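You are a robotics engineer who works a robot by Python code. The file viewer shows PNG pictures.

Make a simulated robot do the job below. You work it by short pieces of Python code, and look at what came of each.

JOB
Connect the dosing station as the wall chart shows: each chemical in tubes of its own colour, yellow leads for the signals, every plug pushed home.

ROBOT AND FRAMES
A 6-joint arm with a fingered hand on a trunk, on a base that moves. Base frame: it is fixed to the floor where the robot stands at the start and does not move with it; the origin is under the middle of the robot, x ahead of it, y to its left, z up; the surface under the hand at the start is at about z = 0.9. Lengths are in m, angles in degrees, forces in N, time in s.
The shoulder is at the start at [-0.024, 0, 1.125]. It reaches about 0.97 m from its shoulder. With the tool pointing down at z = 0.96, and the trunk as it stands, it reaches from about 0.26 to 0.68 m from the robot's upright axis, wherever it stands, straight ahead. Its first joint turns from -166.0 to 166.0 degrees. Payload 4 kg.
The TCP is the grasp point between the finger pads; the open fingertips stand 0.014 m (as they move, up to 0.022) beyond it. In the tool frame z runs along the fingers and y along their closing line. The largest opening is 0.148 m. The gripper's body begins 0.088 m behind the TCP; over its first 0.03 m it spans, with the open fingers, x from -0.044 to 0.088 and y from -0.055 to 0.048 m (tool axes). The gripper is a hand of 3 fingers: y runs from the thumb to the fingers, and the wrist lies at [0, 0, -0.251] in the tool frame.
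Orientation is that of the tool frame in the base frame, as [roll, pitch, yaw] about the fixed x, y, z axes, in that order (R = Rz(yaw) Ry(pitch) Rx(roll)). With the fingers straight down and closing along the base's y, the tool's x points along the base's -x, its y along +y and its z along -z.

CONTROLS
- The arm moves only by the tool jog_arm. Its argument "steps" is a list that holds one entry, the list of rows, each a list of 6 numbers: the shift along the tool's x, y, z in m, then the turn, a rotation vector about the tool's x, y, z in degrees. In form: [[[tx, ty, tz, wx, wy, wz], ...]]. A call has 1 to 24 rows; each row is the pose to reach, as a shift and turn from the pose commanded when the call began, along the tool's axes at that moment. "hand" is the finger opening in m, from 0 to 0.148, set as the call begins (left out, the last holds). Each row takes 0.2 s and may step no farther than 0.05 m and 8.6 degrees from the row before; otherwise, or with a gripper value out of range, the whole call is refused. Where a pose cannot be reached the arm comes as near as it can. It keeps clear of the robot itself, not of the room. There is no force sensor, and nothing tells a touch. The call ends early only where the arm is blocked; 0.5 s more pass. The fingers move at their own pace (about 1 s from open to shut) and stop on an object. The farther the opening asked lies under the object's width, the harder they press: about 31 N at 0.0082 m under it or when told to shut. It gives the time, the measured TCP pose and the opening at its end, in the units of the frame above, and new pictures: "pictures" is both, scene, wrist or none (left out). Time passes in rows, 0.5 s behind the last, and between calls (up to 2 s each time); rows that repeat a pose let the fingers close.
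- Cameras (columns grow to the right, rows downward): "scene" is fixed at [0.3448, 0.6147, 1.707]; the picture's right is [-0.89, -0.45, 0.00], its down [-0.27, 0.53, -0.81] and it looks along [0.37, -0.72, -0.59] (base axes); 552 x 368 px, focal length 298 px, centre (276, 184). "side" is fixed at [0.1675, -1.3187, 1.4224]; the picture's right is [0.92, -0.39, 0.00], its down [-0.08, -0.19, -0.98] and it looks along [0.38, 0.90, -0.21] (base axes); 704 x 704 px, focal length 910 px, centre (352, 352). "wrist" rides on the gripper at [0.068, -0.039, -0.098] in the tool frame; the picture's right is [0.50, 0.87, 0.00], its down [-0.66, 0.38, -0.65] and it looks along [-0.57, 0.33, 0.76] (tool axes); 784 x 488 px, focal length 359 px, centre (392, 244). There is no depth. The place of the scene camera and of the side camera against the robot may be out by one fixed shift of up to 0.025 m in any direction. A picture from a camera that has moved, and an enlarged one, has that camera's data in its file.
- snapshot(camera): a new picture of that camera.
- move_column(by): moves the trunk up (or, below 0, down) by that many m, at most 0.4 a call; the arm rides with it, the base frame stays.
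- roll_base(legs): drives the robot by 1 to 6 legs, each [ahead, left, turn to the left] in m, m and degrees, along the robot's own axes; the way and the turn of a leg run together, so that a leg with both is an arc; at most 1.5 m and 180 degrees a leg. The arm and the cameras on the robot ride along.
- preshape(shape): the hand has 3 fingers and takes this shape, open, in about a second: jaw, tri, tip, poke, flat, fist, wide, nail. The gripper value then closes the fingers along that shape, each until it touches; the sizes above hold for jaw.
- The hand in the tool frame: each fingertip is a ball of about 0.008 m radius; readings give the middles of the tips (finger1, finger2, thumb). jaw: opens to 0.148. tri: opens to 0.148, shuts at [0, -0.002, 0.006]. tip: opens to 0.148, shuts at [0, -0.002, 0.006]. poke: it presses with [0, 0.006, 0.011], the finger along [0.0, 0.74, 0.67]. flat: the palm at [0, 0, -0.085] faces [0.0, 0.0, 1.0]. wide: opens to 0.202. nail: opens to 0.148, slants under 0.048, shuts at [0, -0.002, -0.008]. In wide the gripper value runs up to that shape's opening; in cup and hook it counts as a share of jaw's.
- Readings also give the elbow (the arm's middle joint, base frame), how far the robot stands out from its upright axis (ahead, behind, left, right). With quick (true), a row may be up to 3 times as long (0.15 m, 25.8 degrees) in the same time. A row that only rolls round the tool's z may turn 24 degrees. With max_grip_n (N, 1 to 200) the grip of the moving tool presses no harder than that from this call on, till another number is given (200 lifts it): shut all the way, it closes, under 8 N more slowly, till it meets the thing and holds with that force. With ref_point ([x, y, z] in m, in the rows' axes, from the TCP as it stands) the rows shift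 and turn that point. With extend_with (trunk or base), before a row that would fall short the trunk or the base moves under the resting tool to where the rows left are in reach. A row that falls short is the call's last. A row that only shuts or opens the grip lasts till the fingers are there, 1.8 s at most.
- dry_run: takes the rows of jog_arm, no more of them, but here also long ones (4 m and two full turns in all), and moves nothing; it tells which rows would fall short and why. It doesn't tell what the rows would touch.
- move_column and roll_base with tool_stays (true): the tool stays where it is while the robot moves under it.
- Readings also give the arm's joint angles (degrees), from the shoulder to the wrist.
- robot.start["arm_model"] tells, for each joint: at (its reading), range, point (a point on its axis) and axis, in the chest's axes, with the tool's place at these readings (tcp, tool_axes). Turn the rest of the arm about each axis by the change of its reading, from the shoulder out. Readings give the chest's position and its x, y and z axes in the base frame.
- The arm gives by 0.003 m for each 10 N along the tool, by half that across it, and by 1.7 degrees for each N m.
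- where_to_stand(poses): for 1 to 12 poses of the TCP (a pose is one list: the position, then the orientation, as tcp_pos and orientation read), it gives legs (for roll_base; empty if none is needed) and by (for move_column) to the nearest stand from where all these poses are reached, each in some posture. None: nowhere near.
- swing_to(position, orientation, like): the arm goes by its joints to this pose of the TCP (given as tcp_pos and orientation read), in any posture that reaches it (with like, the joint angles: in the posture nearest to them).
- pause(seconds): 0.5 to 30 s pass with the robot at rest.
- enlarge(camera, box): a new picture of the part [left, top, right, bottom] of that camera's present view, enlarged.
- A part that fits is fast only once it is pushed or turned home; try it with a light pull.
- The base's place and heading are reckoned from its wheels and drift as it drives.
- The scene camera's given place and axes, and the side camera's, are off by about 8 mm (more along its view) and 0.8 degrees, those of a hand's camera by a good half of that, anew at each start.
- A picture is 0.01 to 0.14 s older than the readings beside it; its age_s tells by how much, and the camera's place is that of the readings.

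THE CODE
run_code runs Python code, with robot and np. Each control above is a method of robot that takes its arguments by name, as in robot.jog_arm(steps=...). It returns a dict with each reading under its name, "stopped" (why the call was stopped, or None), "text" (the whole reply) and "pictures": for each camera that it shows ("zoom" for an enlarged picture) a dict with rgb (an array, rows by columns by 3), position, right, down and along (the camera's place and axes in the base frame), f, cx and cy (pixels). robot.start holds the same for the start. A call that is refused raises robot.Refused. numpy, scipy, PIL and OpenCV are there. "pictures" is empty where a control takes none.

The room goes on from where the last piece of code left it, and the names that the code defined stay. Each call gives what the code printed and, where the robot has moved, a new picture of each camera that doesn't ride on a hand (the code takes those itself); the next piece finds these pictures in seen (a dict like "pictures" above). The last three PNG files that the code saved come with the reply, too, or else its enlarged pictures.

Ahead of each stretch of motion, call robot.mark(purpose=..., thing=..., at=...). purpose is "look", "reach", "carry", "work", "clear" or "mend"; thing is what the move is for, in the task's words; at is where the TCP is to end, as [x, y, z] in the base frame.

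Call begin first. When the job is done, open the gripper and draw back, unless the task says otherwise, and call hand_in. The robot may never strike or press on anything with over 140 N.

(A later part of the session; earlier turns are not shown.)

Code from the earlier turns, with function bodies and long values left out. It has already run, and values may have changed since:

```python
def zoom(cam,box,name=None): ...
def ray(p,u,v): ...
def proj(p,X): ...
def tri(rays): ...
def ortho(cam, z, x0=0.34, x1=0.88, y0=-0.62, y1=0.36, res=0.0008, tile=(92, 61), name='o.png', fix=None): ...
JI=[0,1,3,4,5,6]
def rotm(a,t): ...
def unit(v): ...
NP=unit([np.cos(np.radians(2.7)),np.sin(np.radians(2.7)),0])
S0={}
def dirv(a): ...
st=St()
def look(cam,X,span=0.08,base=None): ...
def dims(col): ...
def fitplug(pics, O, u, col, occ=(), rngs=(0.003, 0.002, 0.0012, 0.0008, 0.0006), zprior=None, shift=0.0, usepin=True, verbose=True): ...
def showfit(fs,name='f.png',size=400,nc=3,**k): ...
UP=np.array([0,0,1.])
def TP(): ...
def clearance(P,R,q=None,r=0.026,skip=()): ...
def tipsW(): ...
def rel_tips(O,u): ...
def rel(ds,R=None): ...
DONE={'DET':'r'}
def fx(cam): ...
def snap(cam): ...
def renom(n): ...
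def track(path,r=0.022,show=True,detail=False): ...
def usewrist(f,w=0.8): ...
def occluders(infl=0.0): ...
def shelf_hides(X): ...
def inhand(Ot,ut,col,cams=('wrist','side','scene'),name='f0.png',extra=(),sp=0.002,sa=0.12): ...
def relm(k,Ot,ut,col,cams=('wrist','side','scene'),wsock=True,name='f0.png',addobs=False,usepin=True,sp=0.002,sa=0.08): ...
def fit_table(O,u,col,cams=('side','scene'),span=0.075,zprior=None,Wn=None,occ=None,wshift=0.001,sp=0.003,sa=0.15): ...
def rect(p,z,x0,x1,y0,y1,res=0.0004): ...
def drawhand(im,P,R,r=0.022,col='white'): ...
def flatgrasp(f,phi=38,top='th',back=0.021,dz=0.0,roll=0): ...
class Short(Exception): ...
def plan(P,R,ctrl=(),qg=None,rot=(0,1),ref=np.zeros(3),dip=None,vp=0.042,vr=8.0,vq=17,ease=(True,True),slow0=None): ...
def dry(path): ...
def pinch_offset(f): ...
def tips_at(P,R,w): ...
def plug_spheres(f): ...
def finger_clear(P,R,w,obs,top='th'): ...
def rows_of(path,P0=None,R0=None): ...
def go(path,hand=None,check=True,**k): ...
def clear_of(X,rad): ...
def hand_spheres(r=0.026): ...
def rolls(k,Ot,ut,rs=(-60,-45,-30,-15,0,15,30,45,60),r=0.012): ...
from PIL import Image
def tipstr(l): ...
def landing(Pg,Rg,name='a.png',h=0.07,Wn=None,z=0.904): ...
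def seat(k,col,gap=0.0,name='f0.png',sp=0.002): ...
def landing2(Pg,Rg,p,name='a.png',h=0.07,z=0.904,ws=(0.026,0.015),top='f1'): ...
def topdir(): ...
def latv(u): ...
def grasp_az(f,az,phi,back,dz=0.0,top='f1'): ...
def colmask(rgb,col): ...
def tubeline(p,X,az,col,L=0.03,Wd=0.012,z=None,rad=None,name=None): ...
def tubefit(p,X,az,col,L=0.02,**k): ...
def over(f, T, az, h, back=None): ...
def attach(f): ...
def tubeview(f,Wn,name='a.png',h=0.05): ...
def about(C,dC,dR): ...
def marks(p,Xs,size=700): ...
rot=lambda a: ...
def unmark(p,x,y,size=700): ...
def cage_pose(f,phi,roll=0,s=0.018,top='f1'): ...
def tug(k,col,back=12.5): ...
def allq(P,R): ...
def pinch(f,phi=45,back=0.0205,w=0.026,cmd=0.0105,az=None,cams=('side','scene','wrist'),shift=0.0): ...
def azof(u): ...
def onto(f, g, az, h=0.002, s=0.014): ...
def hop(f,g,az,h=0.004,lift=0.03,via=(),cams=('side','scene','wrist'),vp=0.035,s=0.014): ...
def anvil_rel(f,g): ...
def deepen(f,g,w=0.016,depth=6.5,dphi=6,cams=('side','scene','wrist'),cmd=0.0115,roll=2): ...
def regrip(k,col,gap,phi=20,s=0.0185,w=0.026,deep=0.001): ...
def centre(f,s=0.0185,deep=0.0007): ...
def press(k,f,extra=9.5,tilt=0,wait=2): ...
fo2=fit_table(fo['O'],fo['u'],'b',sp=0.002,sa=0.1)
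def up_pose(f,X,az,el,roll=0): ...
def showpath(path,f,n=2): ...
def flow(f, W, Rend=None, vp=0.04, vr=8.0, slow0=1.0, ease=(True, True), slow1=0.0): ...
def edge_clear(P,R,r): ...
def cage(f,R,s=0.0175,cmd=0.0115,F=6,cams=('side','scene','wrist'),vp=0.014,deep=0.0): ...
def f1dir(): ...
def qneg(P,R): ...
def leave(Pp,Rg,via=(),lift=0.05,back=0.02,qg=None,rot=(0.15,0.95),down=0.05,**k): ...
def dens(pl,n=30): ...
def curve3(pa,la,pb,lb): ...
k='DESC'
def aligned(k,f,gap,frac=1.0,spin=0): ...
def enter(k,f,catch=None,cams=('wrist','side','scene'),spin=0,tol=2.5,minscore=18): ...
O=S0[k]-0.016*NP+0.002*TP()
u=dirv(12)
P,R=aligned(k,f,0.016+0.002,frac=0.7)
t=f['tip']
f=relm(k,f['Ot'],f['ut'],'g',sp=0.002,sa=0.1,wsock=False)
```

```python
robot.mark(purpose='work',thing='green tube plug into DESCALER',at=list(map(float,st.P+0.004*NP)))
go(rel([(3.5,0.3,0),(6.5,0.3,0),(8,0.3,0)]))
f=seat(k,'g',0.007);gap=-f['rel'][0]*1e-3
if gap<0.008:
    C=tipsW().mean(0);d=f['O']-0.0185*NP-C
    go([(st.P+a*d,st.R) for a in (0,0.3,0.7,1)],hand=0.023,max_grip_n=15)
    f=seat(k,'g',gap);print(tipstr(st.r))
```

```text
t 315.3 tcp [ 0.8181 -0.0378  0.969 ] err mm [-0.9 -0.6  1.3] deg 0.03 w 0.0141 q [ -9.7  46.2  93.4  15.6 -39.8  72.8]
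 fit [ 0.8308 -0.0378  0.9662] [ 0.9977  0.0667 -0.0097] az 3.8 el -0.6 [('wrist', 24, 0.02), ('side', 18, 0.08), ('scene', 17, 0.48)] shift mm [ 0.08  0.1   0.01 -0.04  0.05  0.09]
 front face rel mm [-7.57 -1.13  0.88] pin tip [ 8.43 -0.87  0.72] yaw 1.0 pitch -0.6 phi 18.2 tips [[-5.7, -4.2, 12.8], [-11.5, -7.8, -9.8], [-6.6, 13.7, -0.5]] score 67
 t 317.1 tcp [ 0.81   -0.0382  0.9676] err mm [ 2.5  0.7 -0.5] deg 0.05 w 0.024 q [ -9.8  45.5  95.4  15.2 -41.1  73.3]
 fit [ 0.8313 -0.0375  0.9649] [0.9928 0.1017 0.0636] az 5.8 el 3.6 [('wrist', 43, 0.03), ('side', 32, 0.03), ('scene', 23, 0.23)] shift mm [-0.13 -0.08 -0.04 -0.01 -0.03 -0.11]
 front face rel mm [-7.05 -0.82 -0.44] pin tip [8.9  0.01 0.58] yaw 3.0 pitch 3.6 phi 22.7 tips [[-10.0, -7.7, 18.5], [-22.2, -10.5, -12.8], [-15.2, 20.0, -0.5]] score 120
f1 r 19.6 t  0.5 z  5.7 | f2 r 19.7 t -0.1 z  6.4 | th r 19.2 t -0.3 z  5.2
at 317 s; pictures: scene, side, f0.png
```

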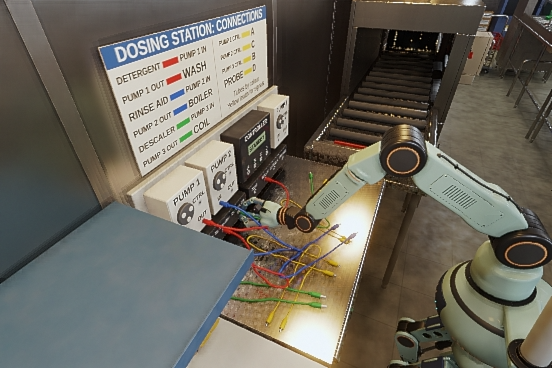

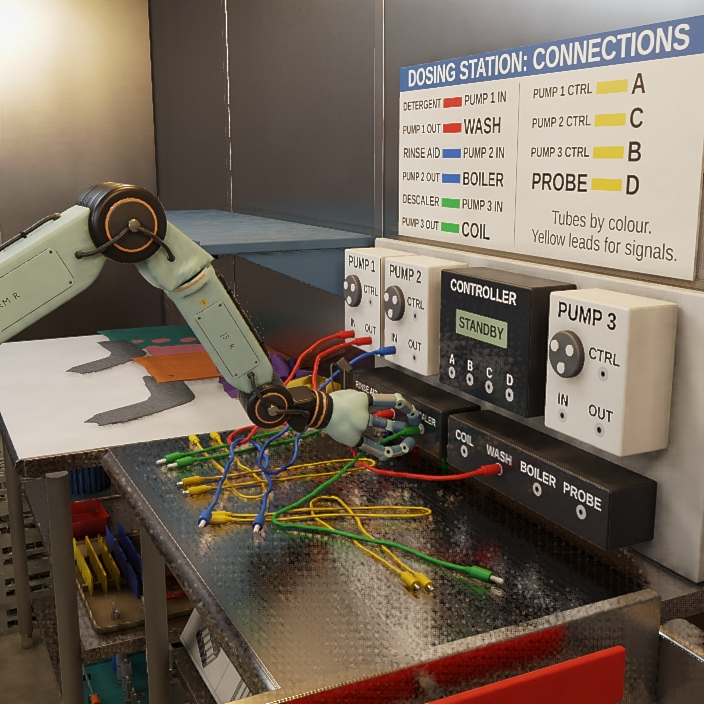

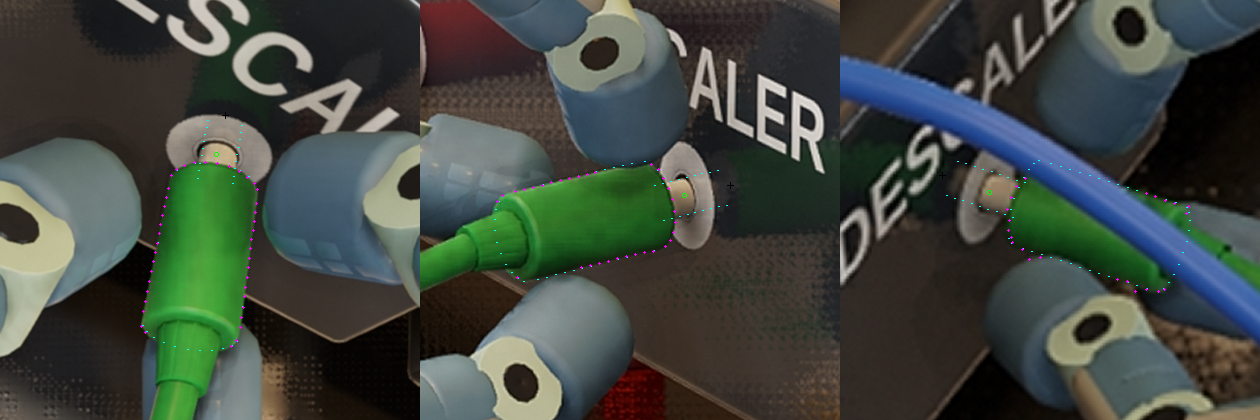

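```python
centre(f,s=0.0172,deep=0.0003);f=press(k,f,wait=3)
if f['rel'][0]>-1:
    f=tug(k,'g',back=11.5)
```

```text
centring [-1.3  0.2 -1. ]
 t 319.9 tcp [ 0.8096 -0.0381  0.9663] err mm [ 0.9 -0.  -0.2] deg 0.06 w 0.024 q [ -9.8  45.5  95.6  15.1 -41.3  73.4]
 t 322.4 tcp [ 0.8175 -0.0366  0.9675] err mm [-8.6  0.6  1.2] deg 0.11 w 0.0108 q [ -9.8  46.6  93.   15.8 -39.7  72.7]
f1 r 10.7 t -0.1 z  5.0 | f2 r 13.7 t -1.2 z  4.4 | th r 11.5 t -0.4 z  5.3
 fit [ 0.8384 -0.0368  0.9655] [0.9983 0.0571 0.0118] az 3.3 el 0.7 [('wrist', 16, 0.03), ('side', 17, 0.03), ('scene', 10, 0.06)] shift mm [-0.12 -0.31 -0.02  0.01  0.02 -0.08]
 front face rel mm [ 0.1  -0.46  0.16] pin tip [16.1  -0.35  0.35] yaw 0.4 pitch 0.7 phi 19.2 tips [[-13.1, -3.2, 10.0], [-20.5, -7.9, -8.9], [-15.6, 12.4, -1.2]] score 53
 t 323.4 tcp [ 0.8148 -0.0371  0.9659] err mm [ 8.8  0.1 -1.7] deg 0.3 w 0.0096 q [ -9.7  46.2  94.2  15.  -40.8  73.4]
f1 r 13.4 t -0.7 z  5.9 | f2 r 14.6 t -0.5 z  5.6 | th r 12.9 t  0.2 z  5.9
 fit [ 0.8384 -0.0365  0.9653] [0.9978 0.0595 0.0281] az 3.4 el 1.6 [('wrist', 17, 0.04), ('side', 20, 0.05), ('scene', 12, 0.04)] shift mm [ 0.89 -0.73 -0.06  0.03 -0.06 -0.01]
 front face rel mm [ 0.1  -0.21 -0.07] pin tip [16.09 -0.06  0.38] yaw 0.5 pitch 1.6 phi 19.9 tips [[-14.0, -4.3, 11.2], [-22.6, -8.4, -11.3], [-17.6, 13.3, -2.1]] score 55
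at 323 s; pictures: scene, side, f0.png
```

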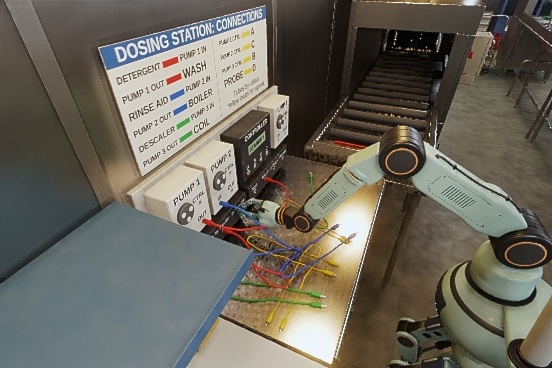

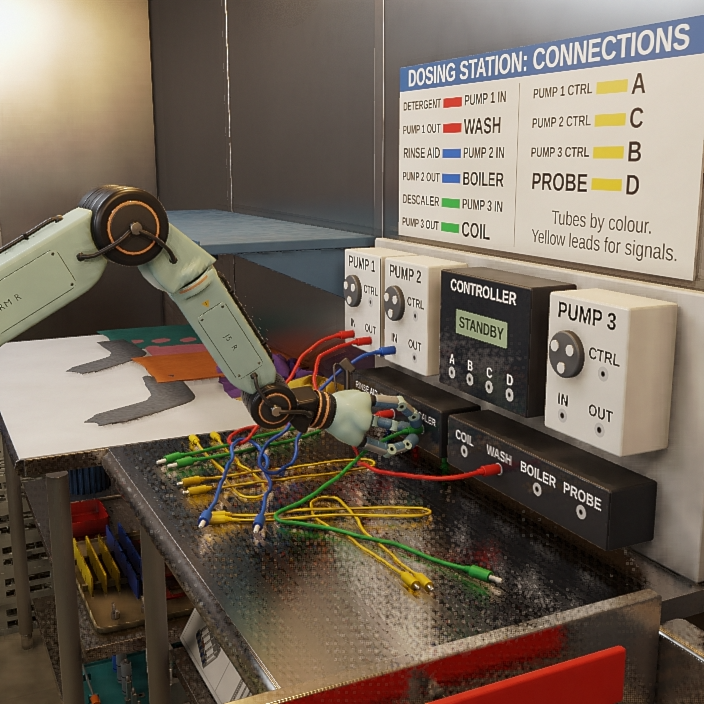

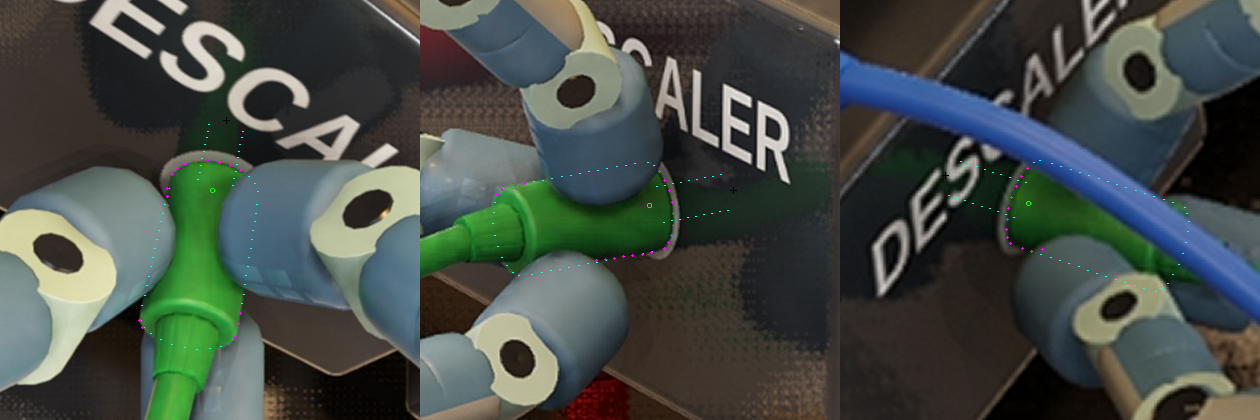

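```python
DONE['DESC']='g'
def enter(k,f,catch=0.0055,cams=('wrist','side','scene'),spin=0,minscore=18,frac=1.0):
    col=f['col'];Lp=dims(col)['Lp']
    for it in range(3):
        P,R=aligned(k,f,Lp+0.0032,frac=frac,spin=spin if it==0 else 0)
        go(plan(P,R,vp=0.01,vr=6,ease=(False,False)))
        f=relm(k,f['Ot'],f['ut'],col,cams=cams,sp=0.002,sa=0.1);print(tipstr(st.r),pinch_offset(f))
        if f['score']<minscore: return f
        if np.degrees(np.arccos(f['u']@NP))<4.5 and np.linalg.norm(f['tip'][1:])<3.5: break
    else: return f
    return probe(k,f,catch,cams,minscore)
def probe(k,f,catch=0.0055,cams=('wrist','side','scene'),minscore=18):
    col=f['col'];Lp=dims(col)['Lp'];t=f['tip'];s0=pinch_offset(f)[1]
    a=-t[0];go(rel([(max(0,a-2.2),-t[1],-t[2]),(max(0,a-1.0),-t[1],-t[2]),(a+1.0,-t[1],-t[2]),(a+3.0,-t[1],-t[2])]))
    f=relm(k,f['Ot'],f['ut'],col,cams=cams,wsock=False,name='f1.png');print(tipstr(st.r),pinch_offset(f));t=f['tip']
    if t[0]<1.0 or np.linalg.norm(t[1:])>1.2 or f['score']<minscore: print('  not in yet');return f
    d=-f['rel'][0]-catch*1e3;e=-f['rel'][1:]
    go(rel([(a*d,min(1,2*a)*e[0],min(1,2*a)*e[1]) for a in (0.4,0.8,1.0)]))
    f=relm(k,f['Ot'],f['ut'],col,cams=cams,wsock=False,usepin=False,name='f2.png');print(tipstr(st.r),pinch_offset(f));return f
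fo=fit_table(fo2['O'],fo2['u'],'b',sp=0.002,sa=0.1)
ya=fit_table(np.array([0.452,-0.127,0.9075]),dirv(175),'y',zprior=(0.9075,0.0005,0.02),sp=0.005,sa=0.15)
yb=fit_table(np.array([0.449,-0.141,0.9075]),dirv(168),'y',zprior=(0.9075,0.0005,0.02),sp=0.005,sa=0.15)
yc=fit_table(np.array([0.453,0.023,0.9075]),dirv(180),'y',zprior=(0.9075,0.0005,0.02),sp=0.004,sa=0.15)
yd=fit_table(np.array([0.453,-0.02,0.9075]),dirv(178),'y',zprior=(0.9075,0.0005,0.02),sp=0.004,sa=0.15)
showfit([fo,ya,yb,yc,yd],'f0.png',330,4)
z=look('side',[0.48,-0.16,0.91],0.16);Image.fromarray(z['rgb']).save('a.png')
o=ortho('scene',0.906,0.38,0.62,-0.30,0.14,0.0004,name='o1.png',fix=fx('scene'))
```

```text
fit [ 0.4387 -0.165   0.9171] [-0.4426 -0.8967 -0.0091] az -116.3 el -0.5 [('side', 43, 0.06), ('scene', 14, 0.1)] shift mm [-0.01  0.   -0.01 -0.02]
  score 49
 fit [ 0.4499 -0.1342  0.9083] [-0.9619  0.2634  0.0738] az 164.7 el 4.2 [('side', 18, 0.13), ('scene', 35, 0.26)] shift mm [-0.    0.06 -0.05  0.06]
  score 30
 fit [ 0.4497 -0.1341  0.9083] [-0.9616  0.264   0.0754] az 164.6 el 4.3 [('side', 21, 0.16), ('scene', 35, 0.33)] shift mm [0.05 0.05 0.06 0.14]
  score 32
 fit [0.4534 0.0255 0.9061] [-0.9968 -0.0707 -0.0362] az -175.9 el -2.1 [('side', 33, 0.04), ('scene', 38, 0.05)] shift mm [ 0.01 -0.11  0.09 -0.09]
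  score 47
 fit [ 0.4528 -0.0178  0.9067] [-0.999  -0.0451 -0.0065] az -177.4 el -0.4 [('side', 30, 0.04), ('scene', 50, 0.35)] shift mm [-0.04 -0.05 -0.06 -0.13]
  score 43
at 323 s; pictures: f0.png, a.png, o1.png
```

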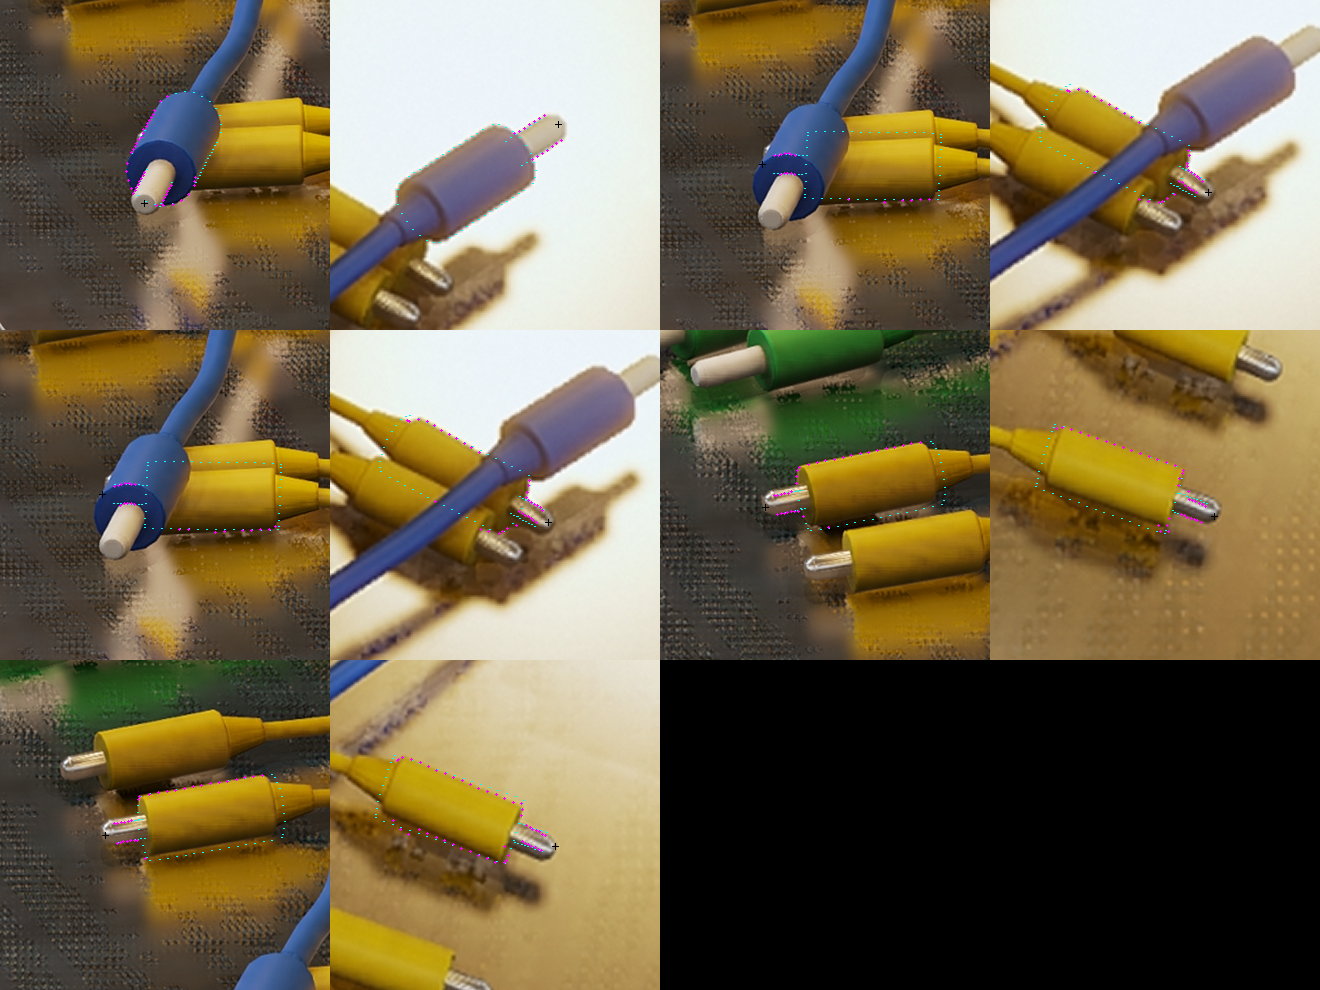

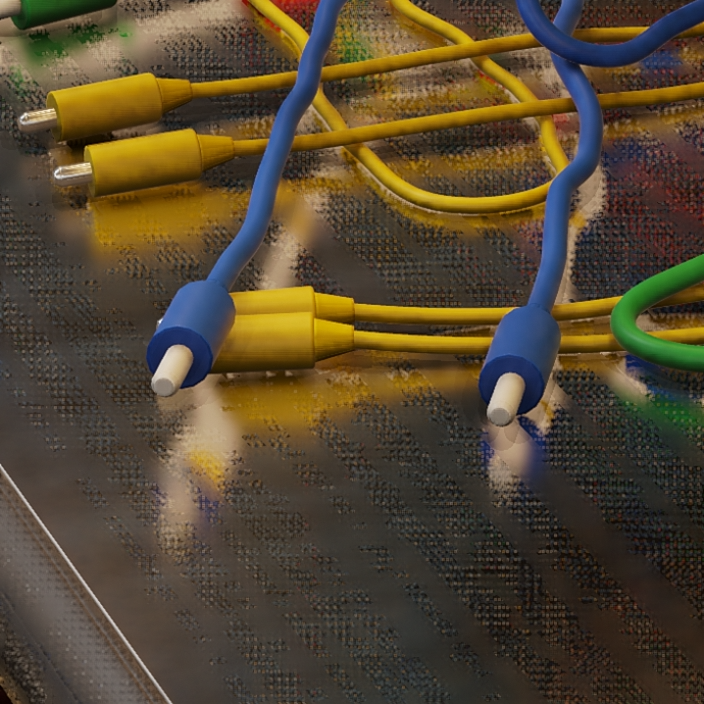

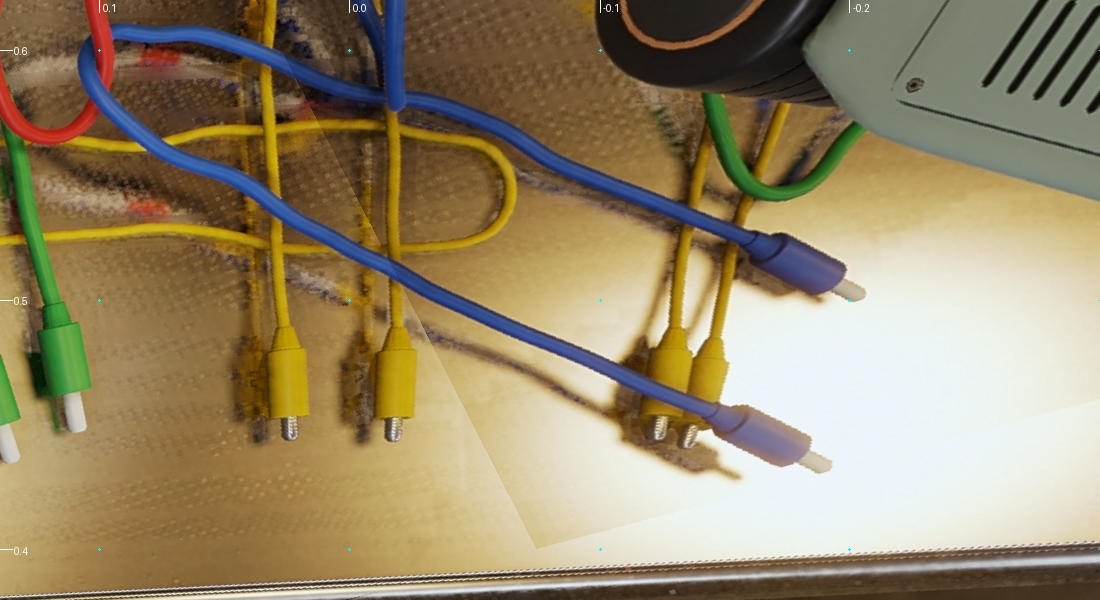

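```python
def level_pose(f,phi=45,back=0.0205,az=None,off=0.0):
    az=azof(f['u']) if az is None else az;P,R=grasp_az(f,az,phi,back)
    zc=(f['O']-back*f['u'])[2];return P+(zc+off-0.90795)*UP,R
Pg,Rg=level_pose(fo,45,0.0195);print(Pg,allq(Pg,Rg))
st.target='DESC';print(f1dir())
path,bad,worst=leave(Pg+0.022*UP,Rg,via=[np.array([0.62,-0.14,1.16]),np.array([0.46,-0.17,1.08])],lift=0.05,back=0.012,rot=(0.2,0.95))
for i in range(0,len(path),2): print(path[i][0],np.round(st.planq[i][JI]),np.round(path[i][1][:,2],2),np.round(path[i][0]-0.251*path[i][1][:,2],2))
```

```text
[ 0.4465 -0.1493  0.9256] [[-16, 35, 105, -36, 71, -144], [-16, 35, 105, 144, -71, 36]]
[ 0.0211 -0.4195  0.9075]
 rows 19 q end [-16.  33. 105. 145. -73.  35.] min|J6| 41 bad [] clear {'panel': (0.0044, 'f1tip', 0), 'tubeP2I': (0.0228, 'cam', 0), 'table': (0.0261, 'f2tip', 18)}
[ 0.8131 -0.0403  0.9726] [ -9.  45.  95.  15. -41.  73.] [ 0.95 -0.01 -0.31] [ 0.57 -0.04  1.05]
[ 0.7901 -0.0603  1.0115] [ -8.  38. 102.  15. -41.  73.] [ 0.95 -0.03 -0.3 ] [ 0.55 -0.05  1.09]
[ 0.7343 -0.0859  1.049 ] [-12.  30. 112.  36. -46.  67.] [ 0.93 -0.22 -0.3 ] [ 0.5  -0.03  1.13]
[ 0.6607 -0.1115  1.0721] [-17.  21. 120.  58. -51.  60.] [ 0.84 -0.42 -0.35] [ 0.45 -0.01  1.16]
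[ 0.5826 -0.1333  1.0748] [-22.  15. 126.  79. -57.  54.] [ 0.69 -0.59 -0.43] [0.41 0.01 1.18]
[ 0.5174 -0.147   1.0561] [-25.  14. 127.  99. -61.  49.] [ 0.48 -0.71 -0.52] [0.4  0.03 1.19]
[ 0.4775 -0.1519  1.0273] [-25.  18. 122. 115. -66.  44.] [ 0.23 -0.76 -0.6 ] [0.42 0.04 1.18]
[ 0.4567 -0.152   0.9974] [-22.  23. 115. 130. -69.  39.] [-0.02 -0.75 -0.66] [0.46 0.04 1.16]
[ 0.4484 -0.1504  0.9713] [-17.  29. 108. 142. -72.  36.] [-0.24 -0.66 -0.71] [0.51 0.02 1.15]
[ 0.4465 -0.1493  0.9476] [-16.  33. 105. 145. -73.  35.] [-0.31 -0.63 -0.71] [0.53 0.01 1.13]
at 323 s; pictures: none, as the robot has not moved
```

```python
assert not bad
robot.mark(purpose='reach',thing='blue tube plug for PUMP 2 OUT',at=list(map(float,Pg)))
go(path,hand=0.025,max_grip_n=15)
st.target=None
Wn=snap('wrist')
f=fit_table(fo['O'],fo['u'],'b',cams=('side','scene','wrist'),Wn=Wn,sp=0.002,sa=0.08)
g=fit_table(np.array([0.506,-0.190,0.908]),dirv(-115),'b',cams=('side','scene','wrist'),zprior=(0.908,0.0005,0.06),Wn=Wn,sp=0.004)
showfit([f,g],'f0.png',380,3)
Pg,Rg=level_pose(f,45,0.0195);landing2(Pg,Rg,Wn,z=0.914)
```

```text
t 327.7 tcp [ 0.4433 -0.1485  0.9472] err mm [-3.2  0.8 -0.4] deg 0.28 w 0.0262 q [-16.3  32.8 105.2 145.3 -73.1  35.2]
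 fit [ 0.439  -0.1642  0.9169] [-0.4398 -0.8981 -0.0014] az -116.1 el -0.1 [('side', 38, 0.11), ('scene', 11, 0.08), ('wrist', 42, 0.09)] shift mm [ 0.01 -0.06  0.08  0.13 -0.24 -0.62]
  score 83
 fit [ 0.5087 -0.1873  0.9076] [-0.4423 -0.8966 -0.0214] az -116.3 el -1.2 [('side', 43, 0.06), ('scene', 0, None), ('wrist', 36, 0.07)] shift mm [-0.01 -0.07 -0.    0.   -0.04 -0.4 ]
  score 75
at 328 s; pictures: scene, side, f0.png, a.png
```

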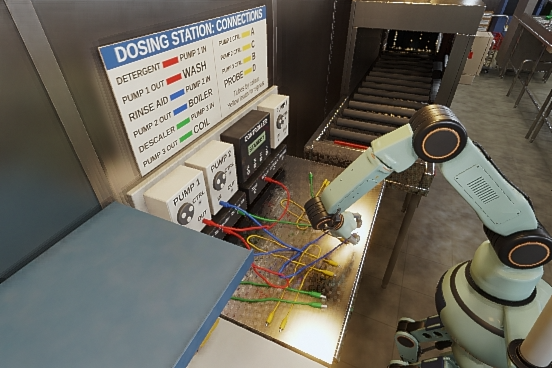

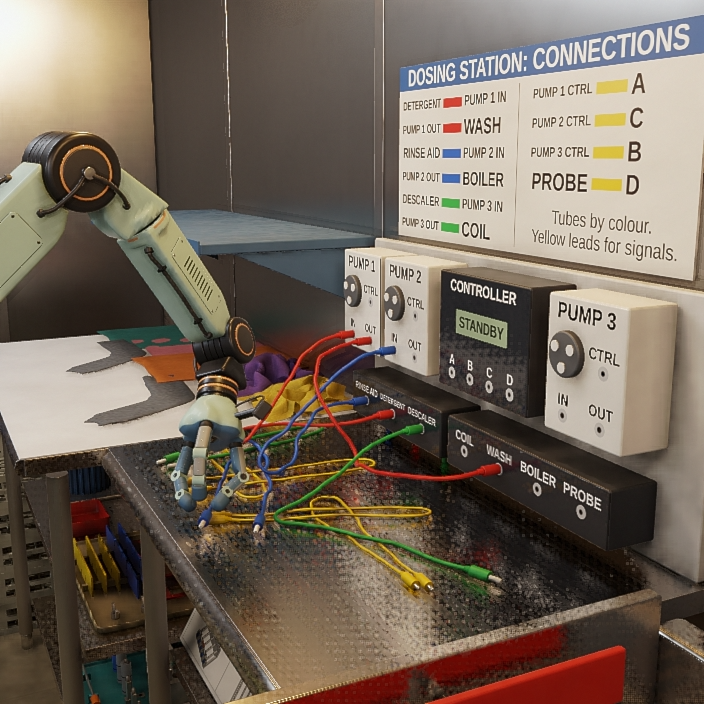

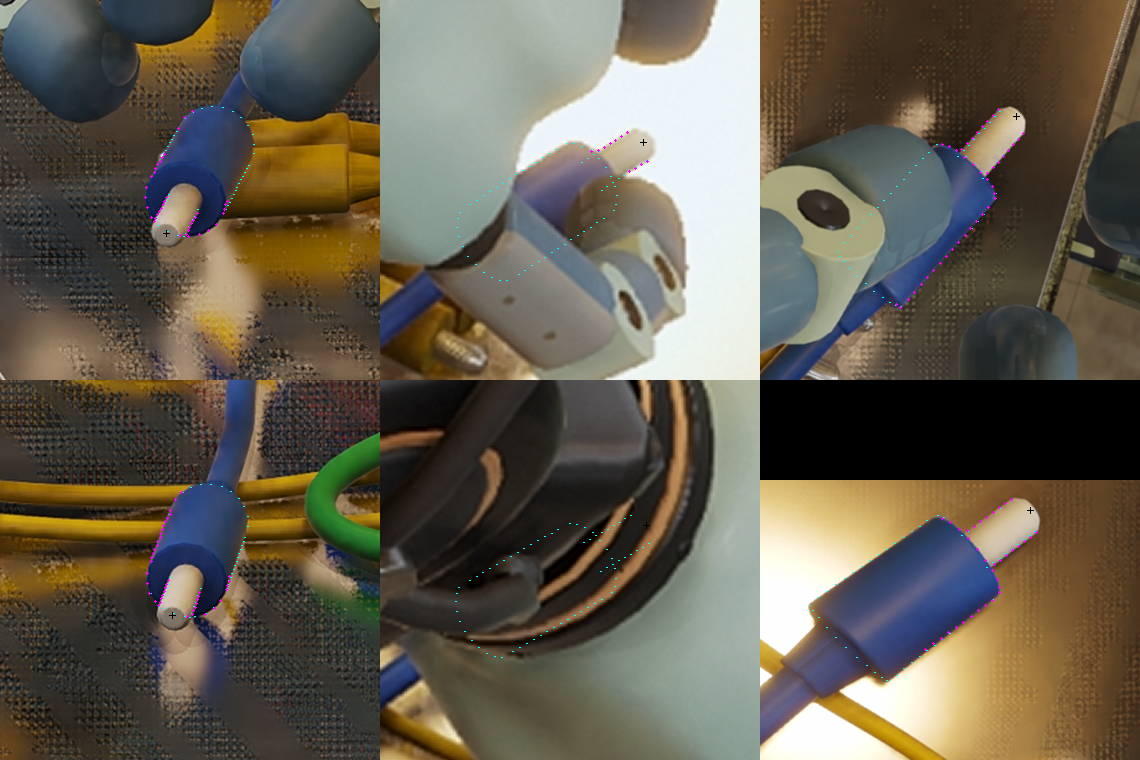

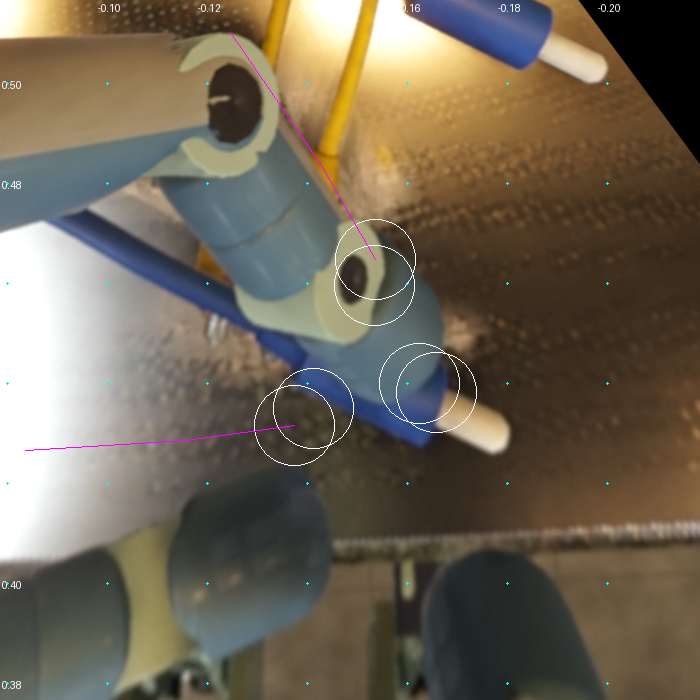

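```python
def pinch2(f,phi=45,back=0.0205,w=0.026,cmd=0.0105,az=None,cams=('side','scene','wrist'),off=-0.0015):
    az=azof(f['u']) if az is None else az;Pg,Rg=level_pose(f,phi,back,az,off);col=f['col'];lt=latv(dirv(az));zc=(f['O']-back*f['u'])[2]
    go(plan(Pg+(0.0005+(w/2+0.008-0.0145)*0.5*np.cos(np.radians(phi)))*UP,Rg,vp=0.014,ease=(False,True)))
    T=tipsW();C=(T[1]+T[2])/2;dl=np.clip((f['O']-back*f['u']-C)@lt,-0.003,0.003);dz=np.clip(C[2]-(zc+off),-0.002,0.003)+0.0023
    print('  open',rel_tips(f['O'],f['u']),dz)
    P0=st.P.copy();R0=st.R.copy()
    go([(P0-a*dz*UP+dl*lt,R0) for a in (0.4,0.75,1.0)],hand=cmd,max_grip_n=6);print(tipstr(st.r),np.round(tipsW()[:,2],4))
    g=inhand(st.R.T@(f['O']-st.P),st.R.T@f['u'],col,cams=cams);print(pinch_offset(g));return g
usewrist(f,0.6)
f=pinch2(f,back=0.0195,cams=('side','wrist'))
```

```text
t 328.8 tcp [ 0.4474 -0.1479  0.9264] err mm [ 0.7  0.5 -0.1] deg 0.34 w 0.0262 q [-16.3  35.3 104.7 144.5 -70.9  36.4]
  open [[-0.5, 0.8, 20.0], [-22.0, -17.0, -2.1], [-21.4, 18.6, -1.1]] 0.0022028986472946467
 t 329.8 tcp [ 0.4472 -0.1478  0.9247] err mm [ 0.5 -0.2  0.5] deg 0.03 w 0.0166 q [-16.3  35.5 104.8 144.4 -70.7  36.5]
f1 r 10.1 t  0.6 z  2.9 | f2 r 16.2 t -1.3 z  4.8 | th r 13.7 t  0.1 z  5.6 [0.9297 0.9163 0.916 ]
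 fit [ 0.4385 -0.1642  0.9134] [-0.4295 -0.884  -0.1848] az -115.9 el -10.7 [('side', 34, 0.06), ('wrist', 18, 0.04)] shift mm [-0.06 -0.13 -0.02 -0.02]
 in hand [0.0042 0.0032 0.0212] [0.4909 0.2849 0.8233] phi 34.6 tips [[-12.3, -0.0, 14.4], [-20.4, -14.1, -0.8], [-19.6, 12.5, -1.0]] score 49
(np.float64(-0.9155824403780942), np.float64(-20.010859831241557))
at 330 s; pictures: scene, side, f0.png
```

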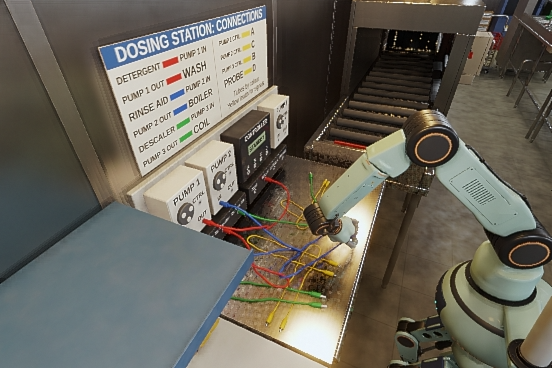

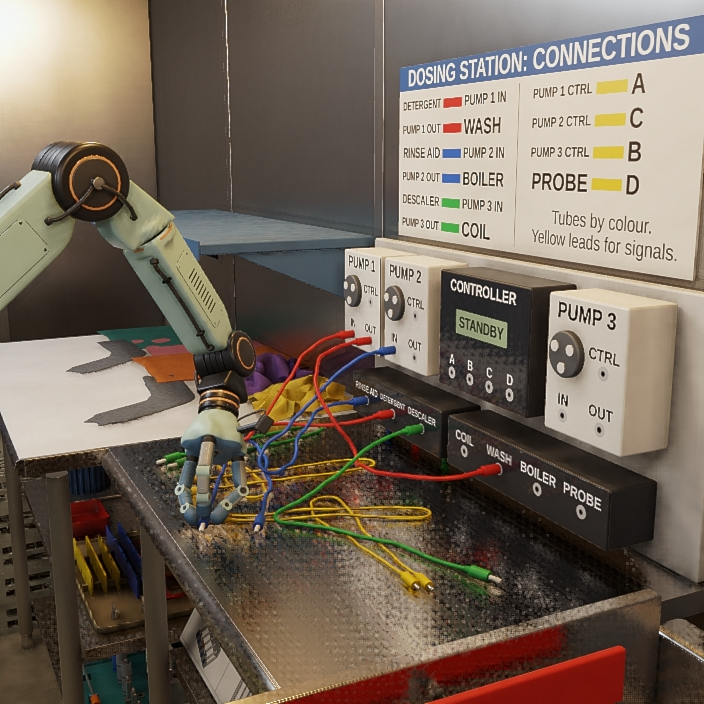

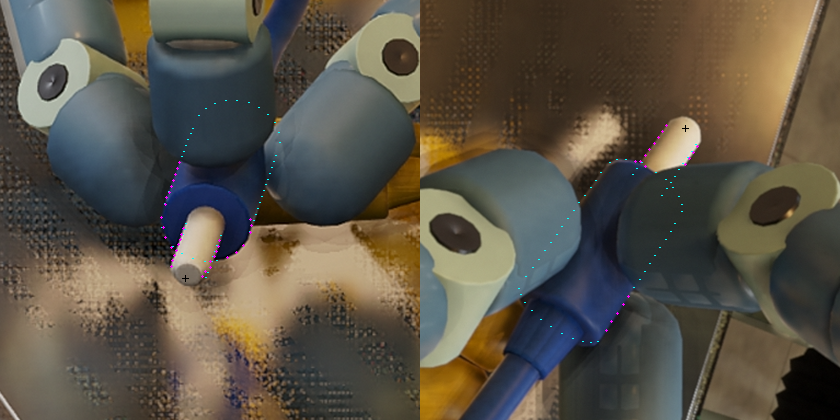

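```python
def onto(f,g,az,h=0.002,s=0.014):
    back=-pinch_offset(f)[1]*1e-3;el=np.arcsin(f['u'][2])
    R=rotm(UP,np.radians(az-azof(f['u'])))@rotm(latv(f['u']),el*(abs(el)>0.06))@st.R
    C=g['O']-s*unit([g['u'][0],g['u'][1],0]);C[2]=0.9005+2*dims(g['col'])['Rb']+dims(f['col'])['Rb']+h
    return C-R@(f['Ot']-back*f['ut']),R
P,R=onto(f,g,azof(g['u']));print(P,R@f['ut'])
robot.mark(purpose='carry',thing='blue tube plug: rest it on its twin for a deeper grip',at=list(map(float,P)))
f=hop(f,g,azof(g['u']),lift=0.035,cams=('side','wrist'))
```

```text
[ 0.5156 -0.1747  0.9326] [-0.4424 -0.8968 -0.    ]
 rows 5 q end [-14.  47.  85. 139. -86.  31.] min|J6| 72 bad [] clear {'table': (0.0159, 'f2tip', 4)}
 t 331.3 tcp [ 0.5165 -0.1757  0.9357] err mm [ 0.9 -1.   1.2] deg 0.37 w 0.0166 q [-13.7  46.5  85.2 139.5 -85.9  31. ]
f1 r  8.9 t -0.3 z  2.0 | f2 r 16.3 t  0.4 z  5.2 | th r 14.9 t  0.4 z  4.5 [0.9419 0.9258 0.9274]
 fit [ 0.5064 -0.1953  0.9287] [-0.2668 -0.8858  0.3798] az -106.8 el 22.3 [('side', 35, 0.17), ('wrist', 13, 0.16)] shift mm [-0.1  -0.11 -0.02 -0.01]
 in hand [0.0058 0.0037 0.0221] [0.799  0.2797 0.5324] phi 57.8 tips [[-9.0, 3.1, 17.9], [-23.9, -9.6, 6.6], [-18.9, 17.0, 6.3]] score 54
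(np.float64(6.967041858538565), np.float64(-21.420642484167928)) anvil rel [-11.3  -1.7  -2.2   9.5]
at 331 s; pictures: scene, side, f1.png
```

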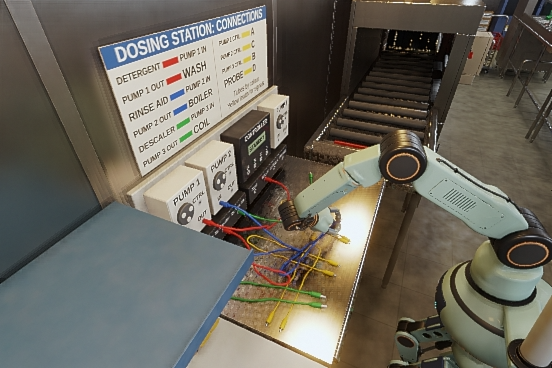

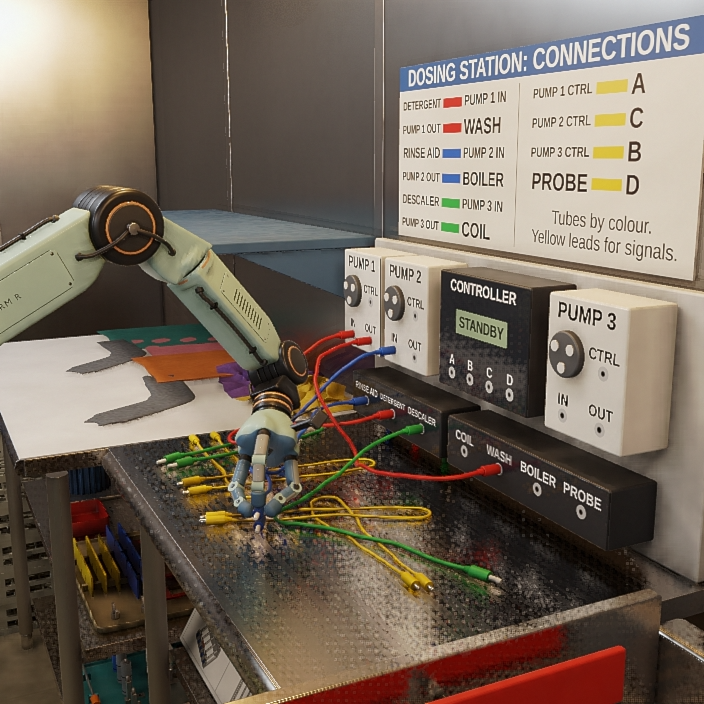

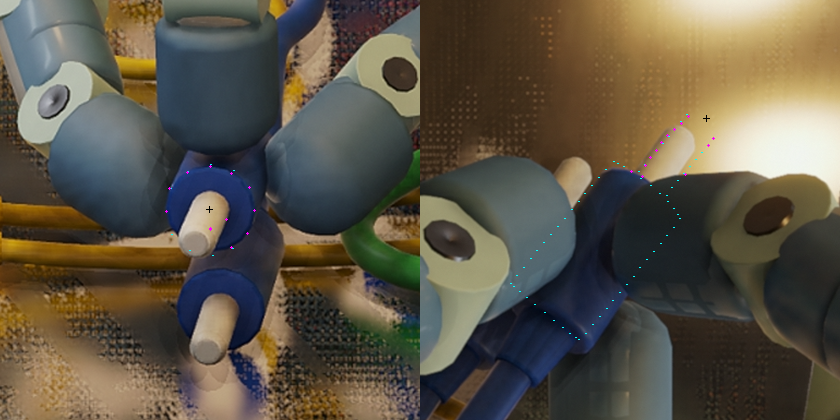

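```python
def tilepx(m,f,x,y,size=420,span=0.07):
    # pixel of an overlay tile -> pixel of the picture it was cut from
    p=m['p'];X=f['O']-0.004*f['u'];c=proj(p,X);h=p['f']*span/2/((X-p['position'])@p['along']);return c[0]+(x/size*2-1)*h,c[1]+(y/size*2-1)*h
```

```text
at 331 s; pictures: none, as the robot has not moved
```

```python
def tileray(f,j,x,y,size=420,span=0.07):
    m=f['ms'][j];p=m['p'];c=proj(p,f['O']-0.004*f['u']);h=span/2/m['mmpx'];x=x%size;y=y%size
    return ray(p,c[0]+(x/size*2-1)*h,c[1]+(y/size*2-1)*h)
def refit(f,O,u,rngs=(0.001,0.0008,0.0006),zprior=None,name='f0.png',usepin=True):
    g=fitplug(f['pics'],O,u,f['col'],occ=occluders(),rngs=rngs,shift=[0.0004]*len(f['pics']),zprior=zprior,usepin=usepin);g['score']=f.get('score',0);attach(g);showfit([g],name,420,3);print(rel_tips(g['O'],g['u']),pinch_offset(g));return g
Xp,e=tri([tileray(f,0,197,243),tileray(f,1,681,138)]);Xf,e2=tri([tileray(f,0,210,209),tileray(f,1,640,197)]);print(Xp,Xf,e,e2,unit(Xp-Xf))
fz=refit(f,Xp-0.016*dirv(-116),dirv(-116));print(anvil_rel(fz,g))
```

```text
[ 0.5005 -0.2073  0.9284] [ 0.5069 -0.1942  0.9284] [np.float64(2.1971119935270588e-05), np.float64(2.1971119935373133e-05)] [np.float64(9.990262424456922e-05), np.float64(9.990262424464715e-05)] [-0.4391 -0.8984  0.0063]
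 fit [ 0.5072 -0.1932  0.9278] [-0.4535 -0.8913  0.0051] az -117.0 el 0.3 [('side', 37, 0.06), ('wrist', 18, 0.03)] shift mm [0.06 0.02 0.05 0.04]
[[-13.1, 0.7, 14.1], [-20.3, -13.5, -2.0], [-20.3, 13.5, -0.4]] (np.float64(-1.1774972983959129), np.float64(-20.340797378387446))
[-14.4   1.5   4.9  -0.7]
at 331 s; pictures: f0.png
```

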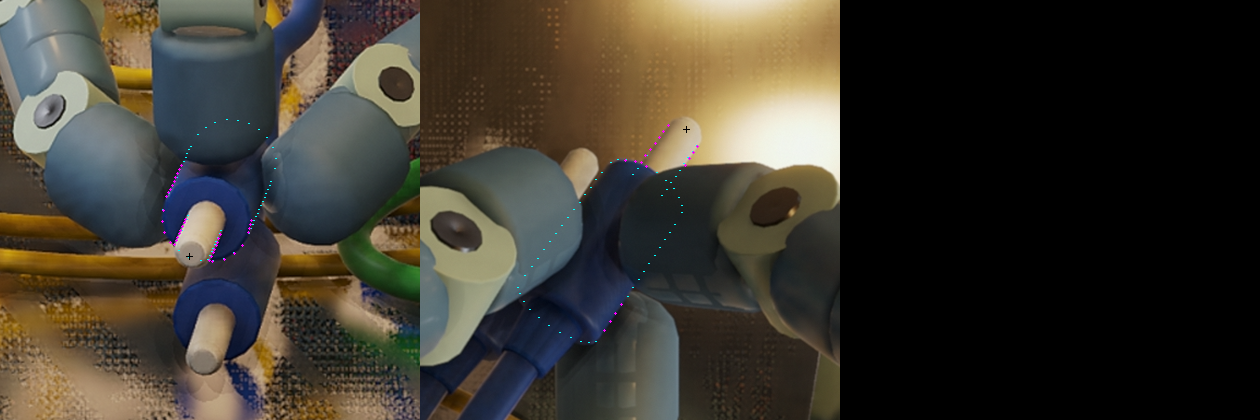

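```python
f=deepen(fz,g,depth=7.8,dphi=9,cams=('side','wrist'),roll=0)
```

```text
f1 r 11.5 t  0.4 z  3.4 | f2 r 16.5 t -0.4 z  5.7 | th r 14.9 t  0.4 z  4.5 0.017 332.5
f1 r 12.5 t -0.1 z  5.0 | f2 r 14.3 t -0.5 z  4.4 | th r 14.0 t  0.9 z  5.2 0.0157 333.4 [0.934  0.9169 0.917 ]
 fit [ 0.506  -0.1945  0.9215] [-0.3805 -0.924  -0.038 ] az -112.4 el -2.2 [('side', 37, 0.11), ('wrist', 19, 0.07)] shift mm [-0.01 -0.28 -0.03 -0.01]
 in hand [0.0064 0.0023 0.0219] [0.3732 0.1357 0.9178] phi 23.4 tips [[-13.3, -0.2, 12.0], [-22.3, -12.3, -5.5], [-19.6, 12.8, -5.3]] score 47
(np.float64(-5.404330937454953), np.float64(-20.924108450749692)) anvil rel [-13.2  -0.7  -0.5   3.9]
at 333 s; pictures: scene, side, f1.png
```

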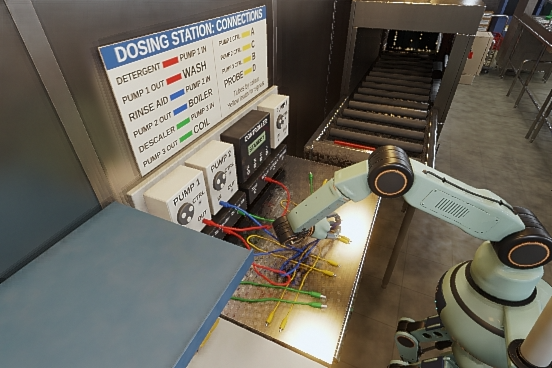

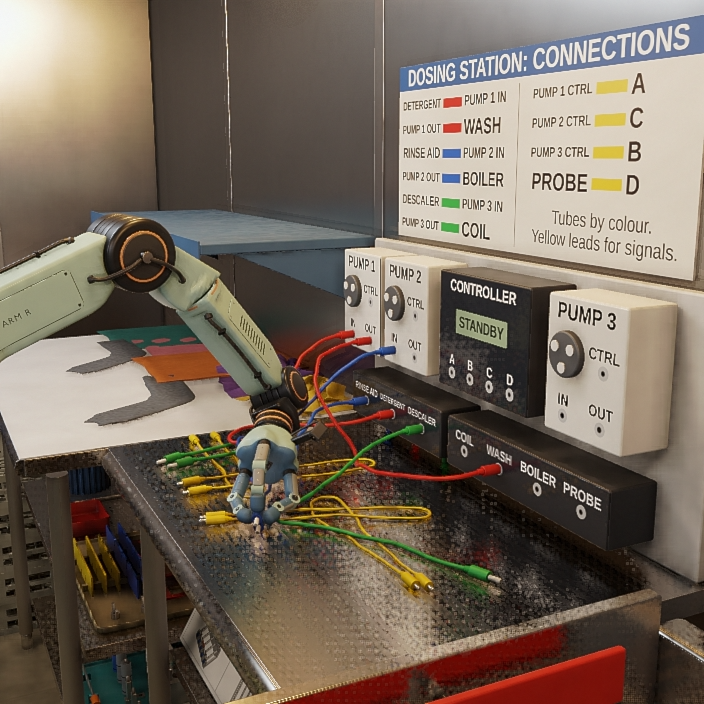

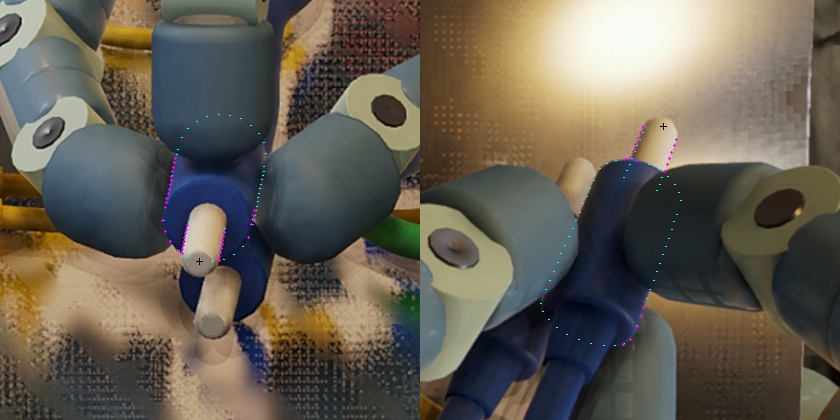

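```python
W=[(0.512,-0.168,0.995,-106,10),(0.535,-0.10,1.125,-78,32),(0.535,0.04,1.24,-28,52),(0.50,0.18,1.345,15,60),(0.47,0.27,1.47,30,62)]
path=flow(f,W,slow0=1.0);qs,bad,worst=track(path,r=0.014);showpath(path,f)
print([np.round(P_-0.251*R_[:,2],2).tolist() for P_,R_ in path[::3]]);print([round(float(np.linalg.norm(P_-np.array([0.605,0.10,0.93]))),2) for P_,R_ in path[::2]])
```

```text
rows 26 q end [-53.   4. 118.  14. -79.  48.] min|J6| 79 bad [] clear {'table': (0.0156, 'f2tip', 0)}
0 [ 0.5141 -0.1736  0.9339] [-16.  53.  81. 135. -95.  33.] az -112 el -1 f1 up 0.92
2 [ 0.5117 -0.1693  0.9883] [ -19.   50.   84.  128. -102.   33.] az -107 el 9 f1 up 0.97
4 [ 0.5199 -0.1478  1.0519] [ -24.   46.   90.  117. -108.   34.] az -96 el 20 f1 up 0.99
6 [ 0.5306 -0.1176  1.1024] [ -29.   42.   97.  106. -111.   35.] az -84 el 28 f1 up 0.99
8 [ 0.5382 -0.0811  1.1456] [ -34.   38.  104.   95. -112.   36.] az -71 el 36 f1 up 0.97
10 [ 0.5409 -0.0447  1.1789] [ -38.   34.  112.   83. -113.   39.] az -58 el 42 f1 up 0.94
12 [ 0.54   -0.0062  1.2083] [ -40.   30.  119.   71. -113.   42.] az -44 el 47 f1 up 0.90
14 [0.5353 0.0381 1.2387] [ -43.   27.  125.   59. -113.   44.] az -29 el 52 f1 up 0.87
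16 [0.5263 0.0853 1.27  ] [ -44.   22.  129.   45. -111.   46.] az -13 el 55 f1 up 0.84
18 [0.5144 0.132  1.3031] [ -44.   17.  131.   31. -107.   48.] az 2 el 58 f1 up 0.81
20 [0.4982 0.1858 1.351 ] [-46.  12. 130.  20. -99.  50.] az 16 el 60 f1 up 0.79
22 [0.4827 0.2329 1.4114] [-49.   7. 125.  14. -88.  50.] az 26 el 62 f1 up 0.77
24 [0.4721 0.264  1.4601] [-52.   4. 119.  13. -80.  49.] az 30 el 62 f1 up 0.77
25 [0.47 0.27 1.47] [-53.   4. 118.  14. -79.  48.] az 30 el 62 f1 up 0.77
[[0.61, 0.03, 1.03], [0.58, 0.08, 1.06], [0.51, 0.13, 1.08], [0.44, 0.16, 1.1], [0.37, 0.15, 1.11], [0.33, 0.14, 1.13], [0.31, 0.12, 1.16], [0.3, 0.14, 1.23], [0.3, 0.17, 1.3]]
[0.29, 0.29, 0.29, 0.29, 0.29, 0.29, 0.3, 0.32, 0.35, 0.39, 0.44, 0.51, 0.57]
at 333 s; pictures: none, as the robot has not moved
```

```python
W=[(0.512,-0.168,0.995,-106,7),(0.535,-0.10,1.125,-78,25),(0.535,0.04,1.24,-28,44),(0.50,0.18,1.345,15,56),(0.47,0.27,1.48,30,62)]
path=flow(f,W,slow0=1.0,vp=0.044,vr=8.4);qs,bad,worst=track(path,r=0.014);assert not bad
robot.mark(purpose='carry',thing='blue tube: draw it out through the red loop',at=[0.45,0.30,1.62])
go(path);print(tipstr(st.r))
z=zoom('side',[130,280,430,580],'a.png')
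z=look('scene',[0.58,0.08,0.98],0.34);Image.fromarray(z['rgb']).resize((1104,736)).save('b.png')
```

```text
rows 24 q end [-53.   3. 117.  14. -77.  48.] min|J6| 77 bad [] clear {'table': (0.0167, 'f2tip', 0)}
 t 338.7 tcp [0.4697 0.2694 1.4836] err mm [-0.3 -0.6  3.6] deg 0.24 w 0.017 q [-53.    3.  116.6  14.2 -76.8  47.4]
f1 r 12.3 t -1.5 z  4.0 | f2 r 14.3 t -0.5 z  4.4 | th r 14.0 t  0.9 z  5.2
at 339 s; pictures: scene, side, a.png, b.png
```

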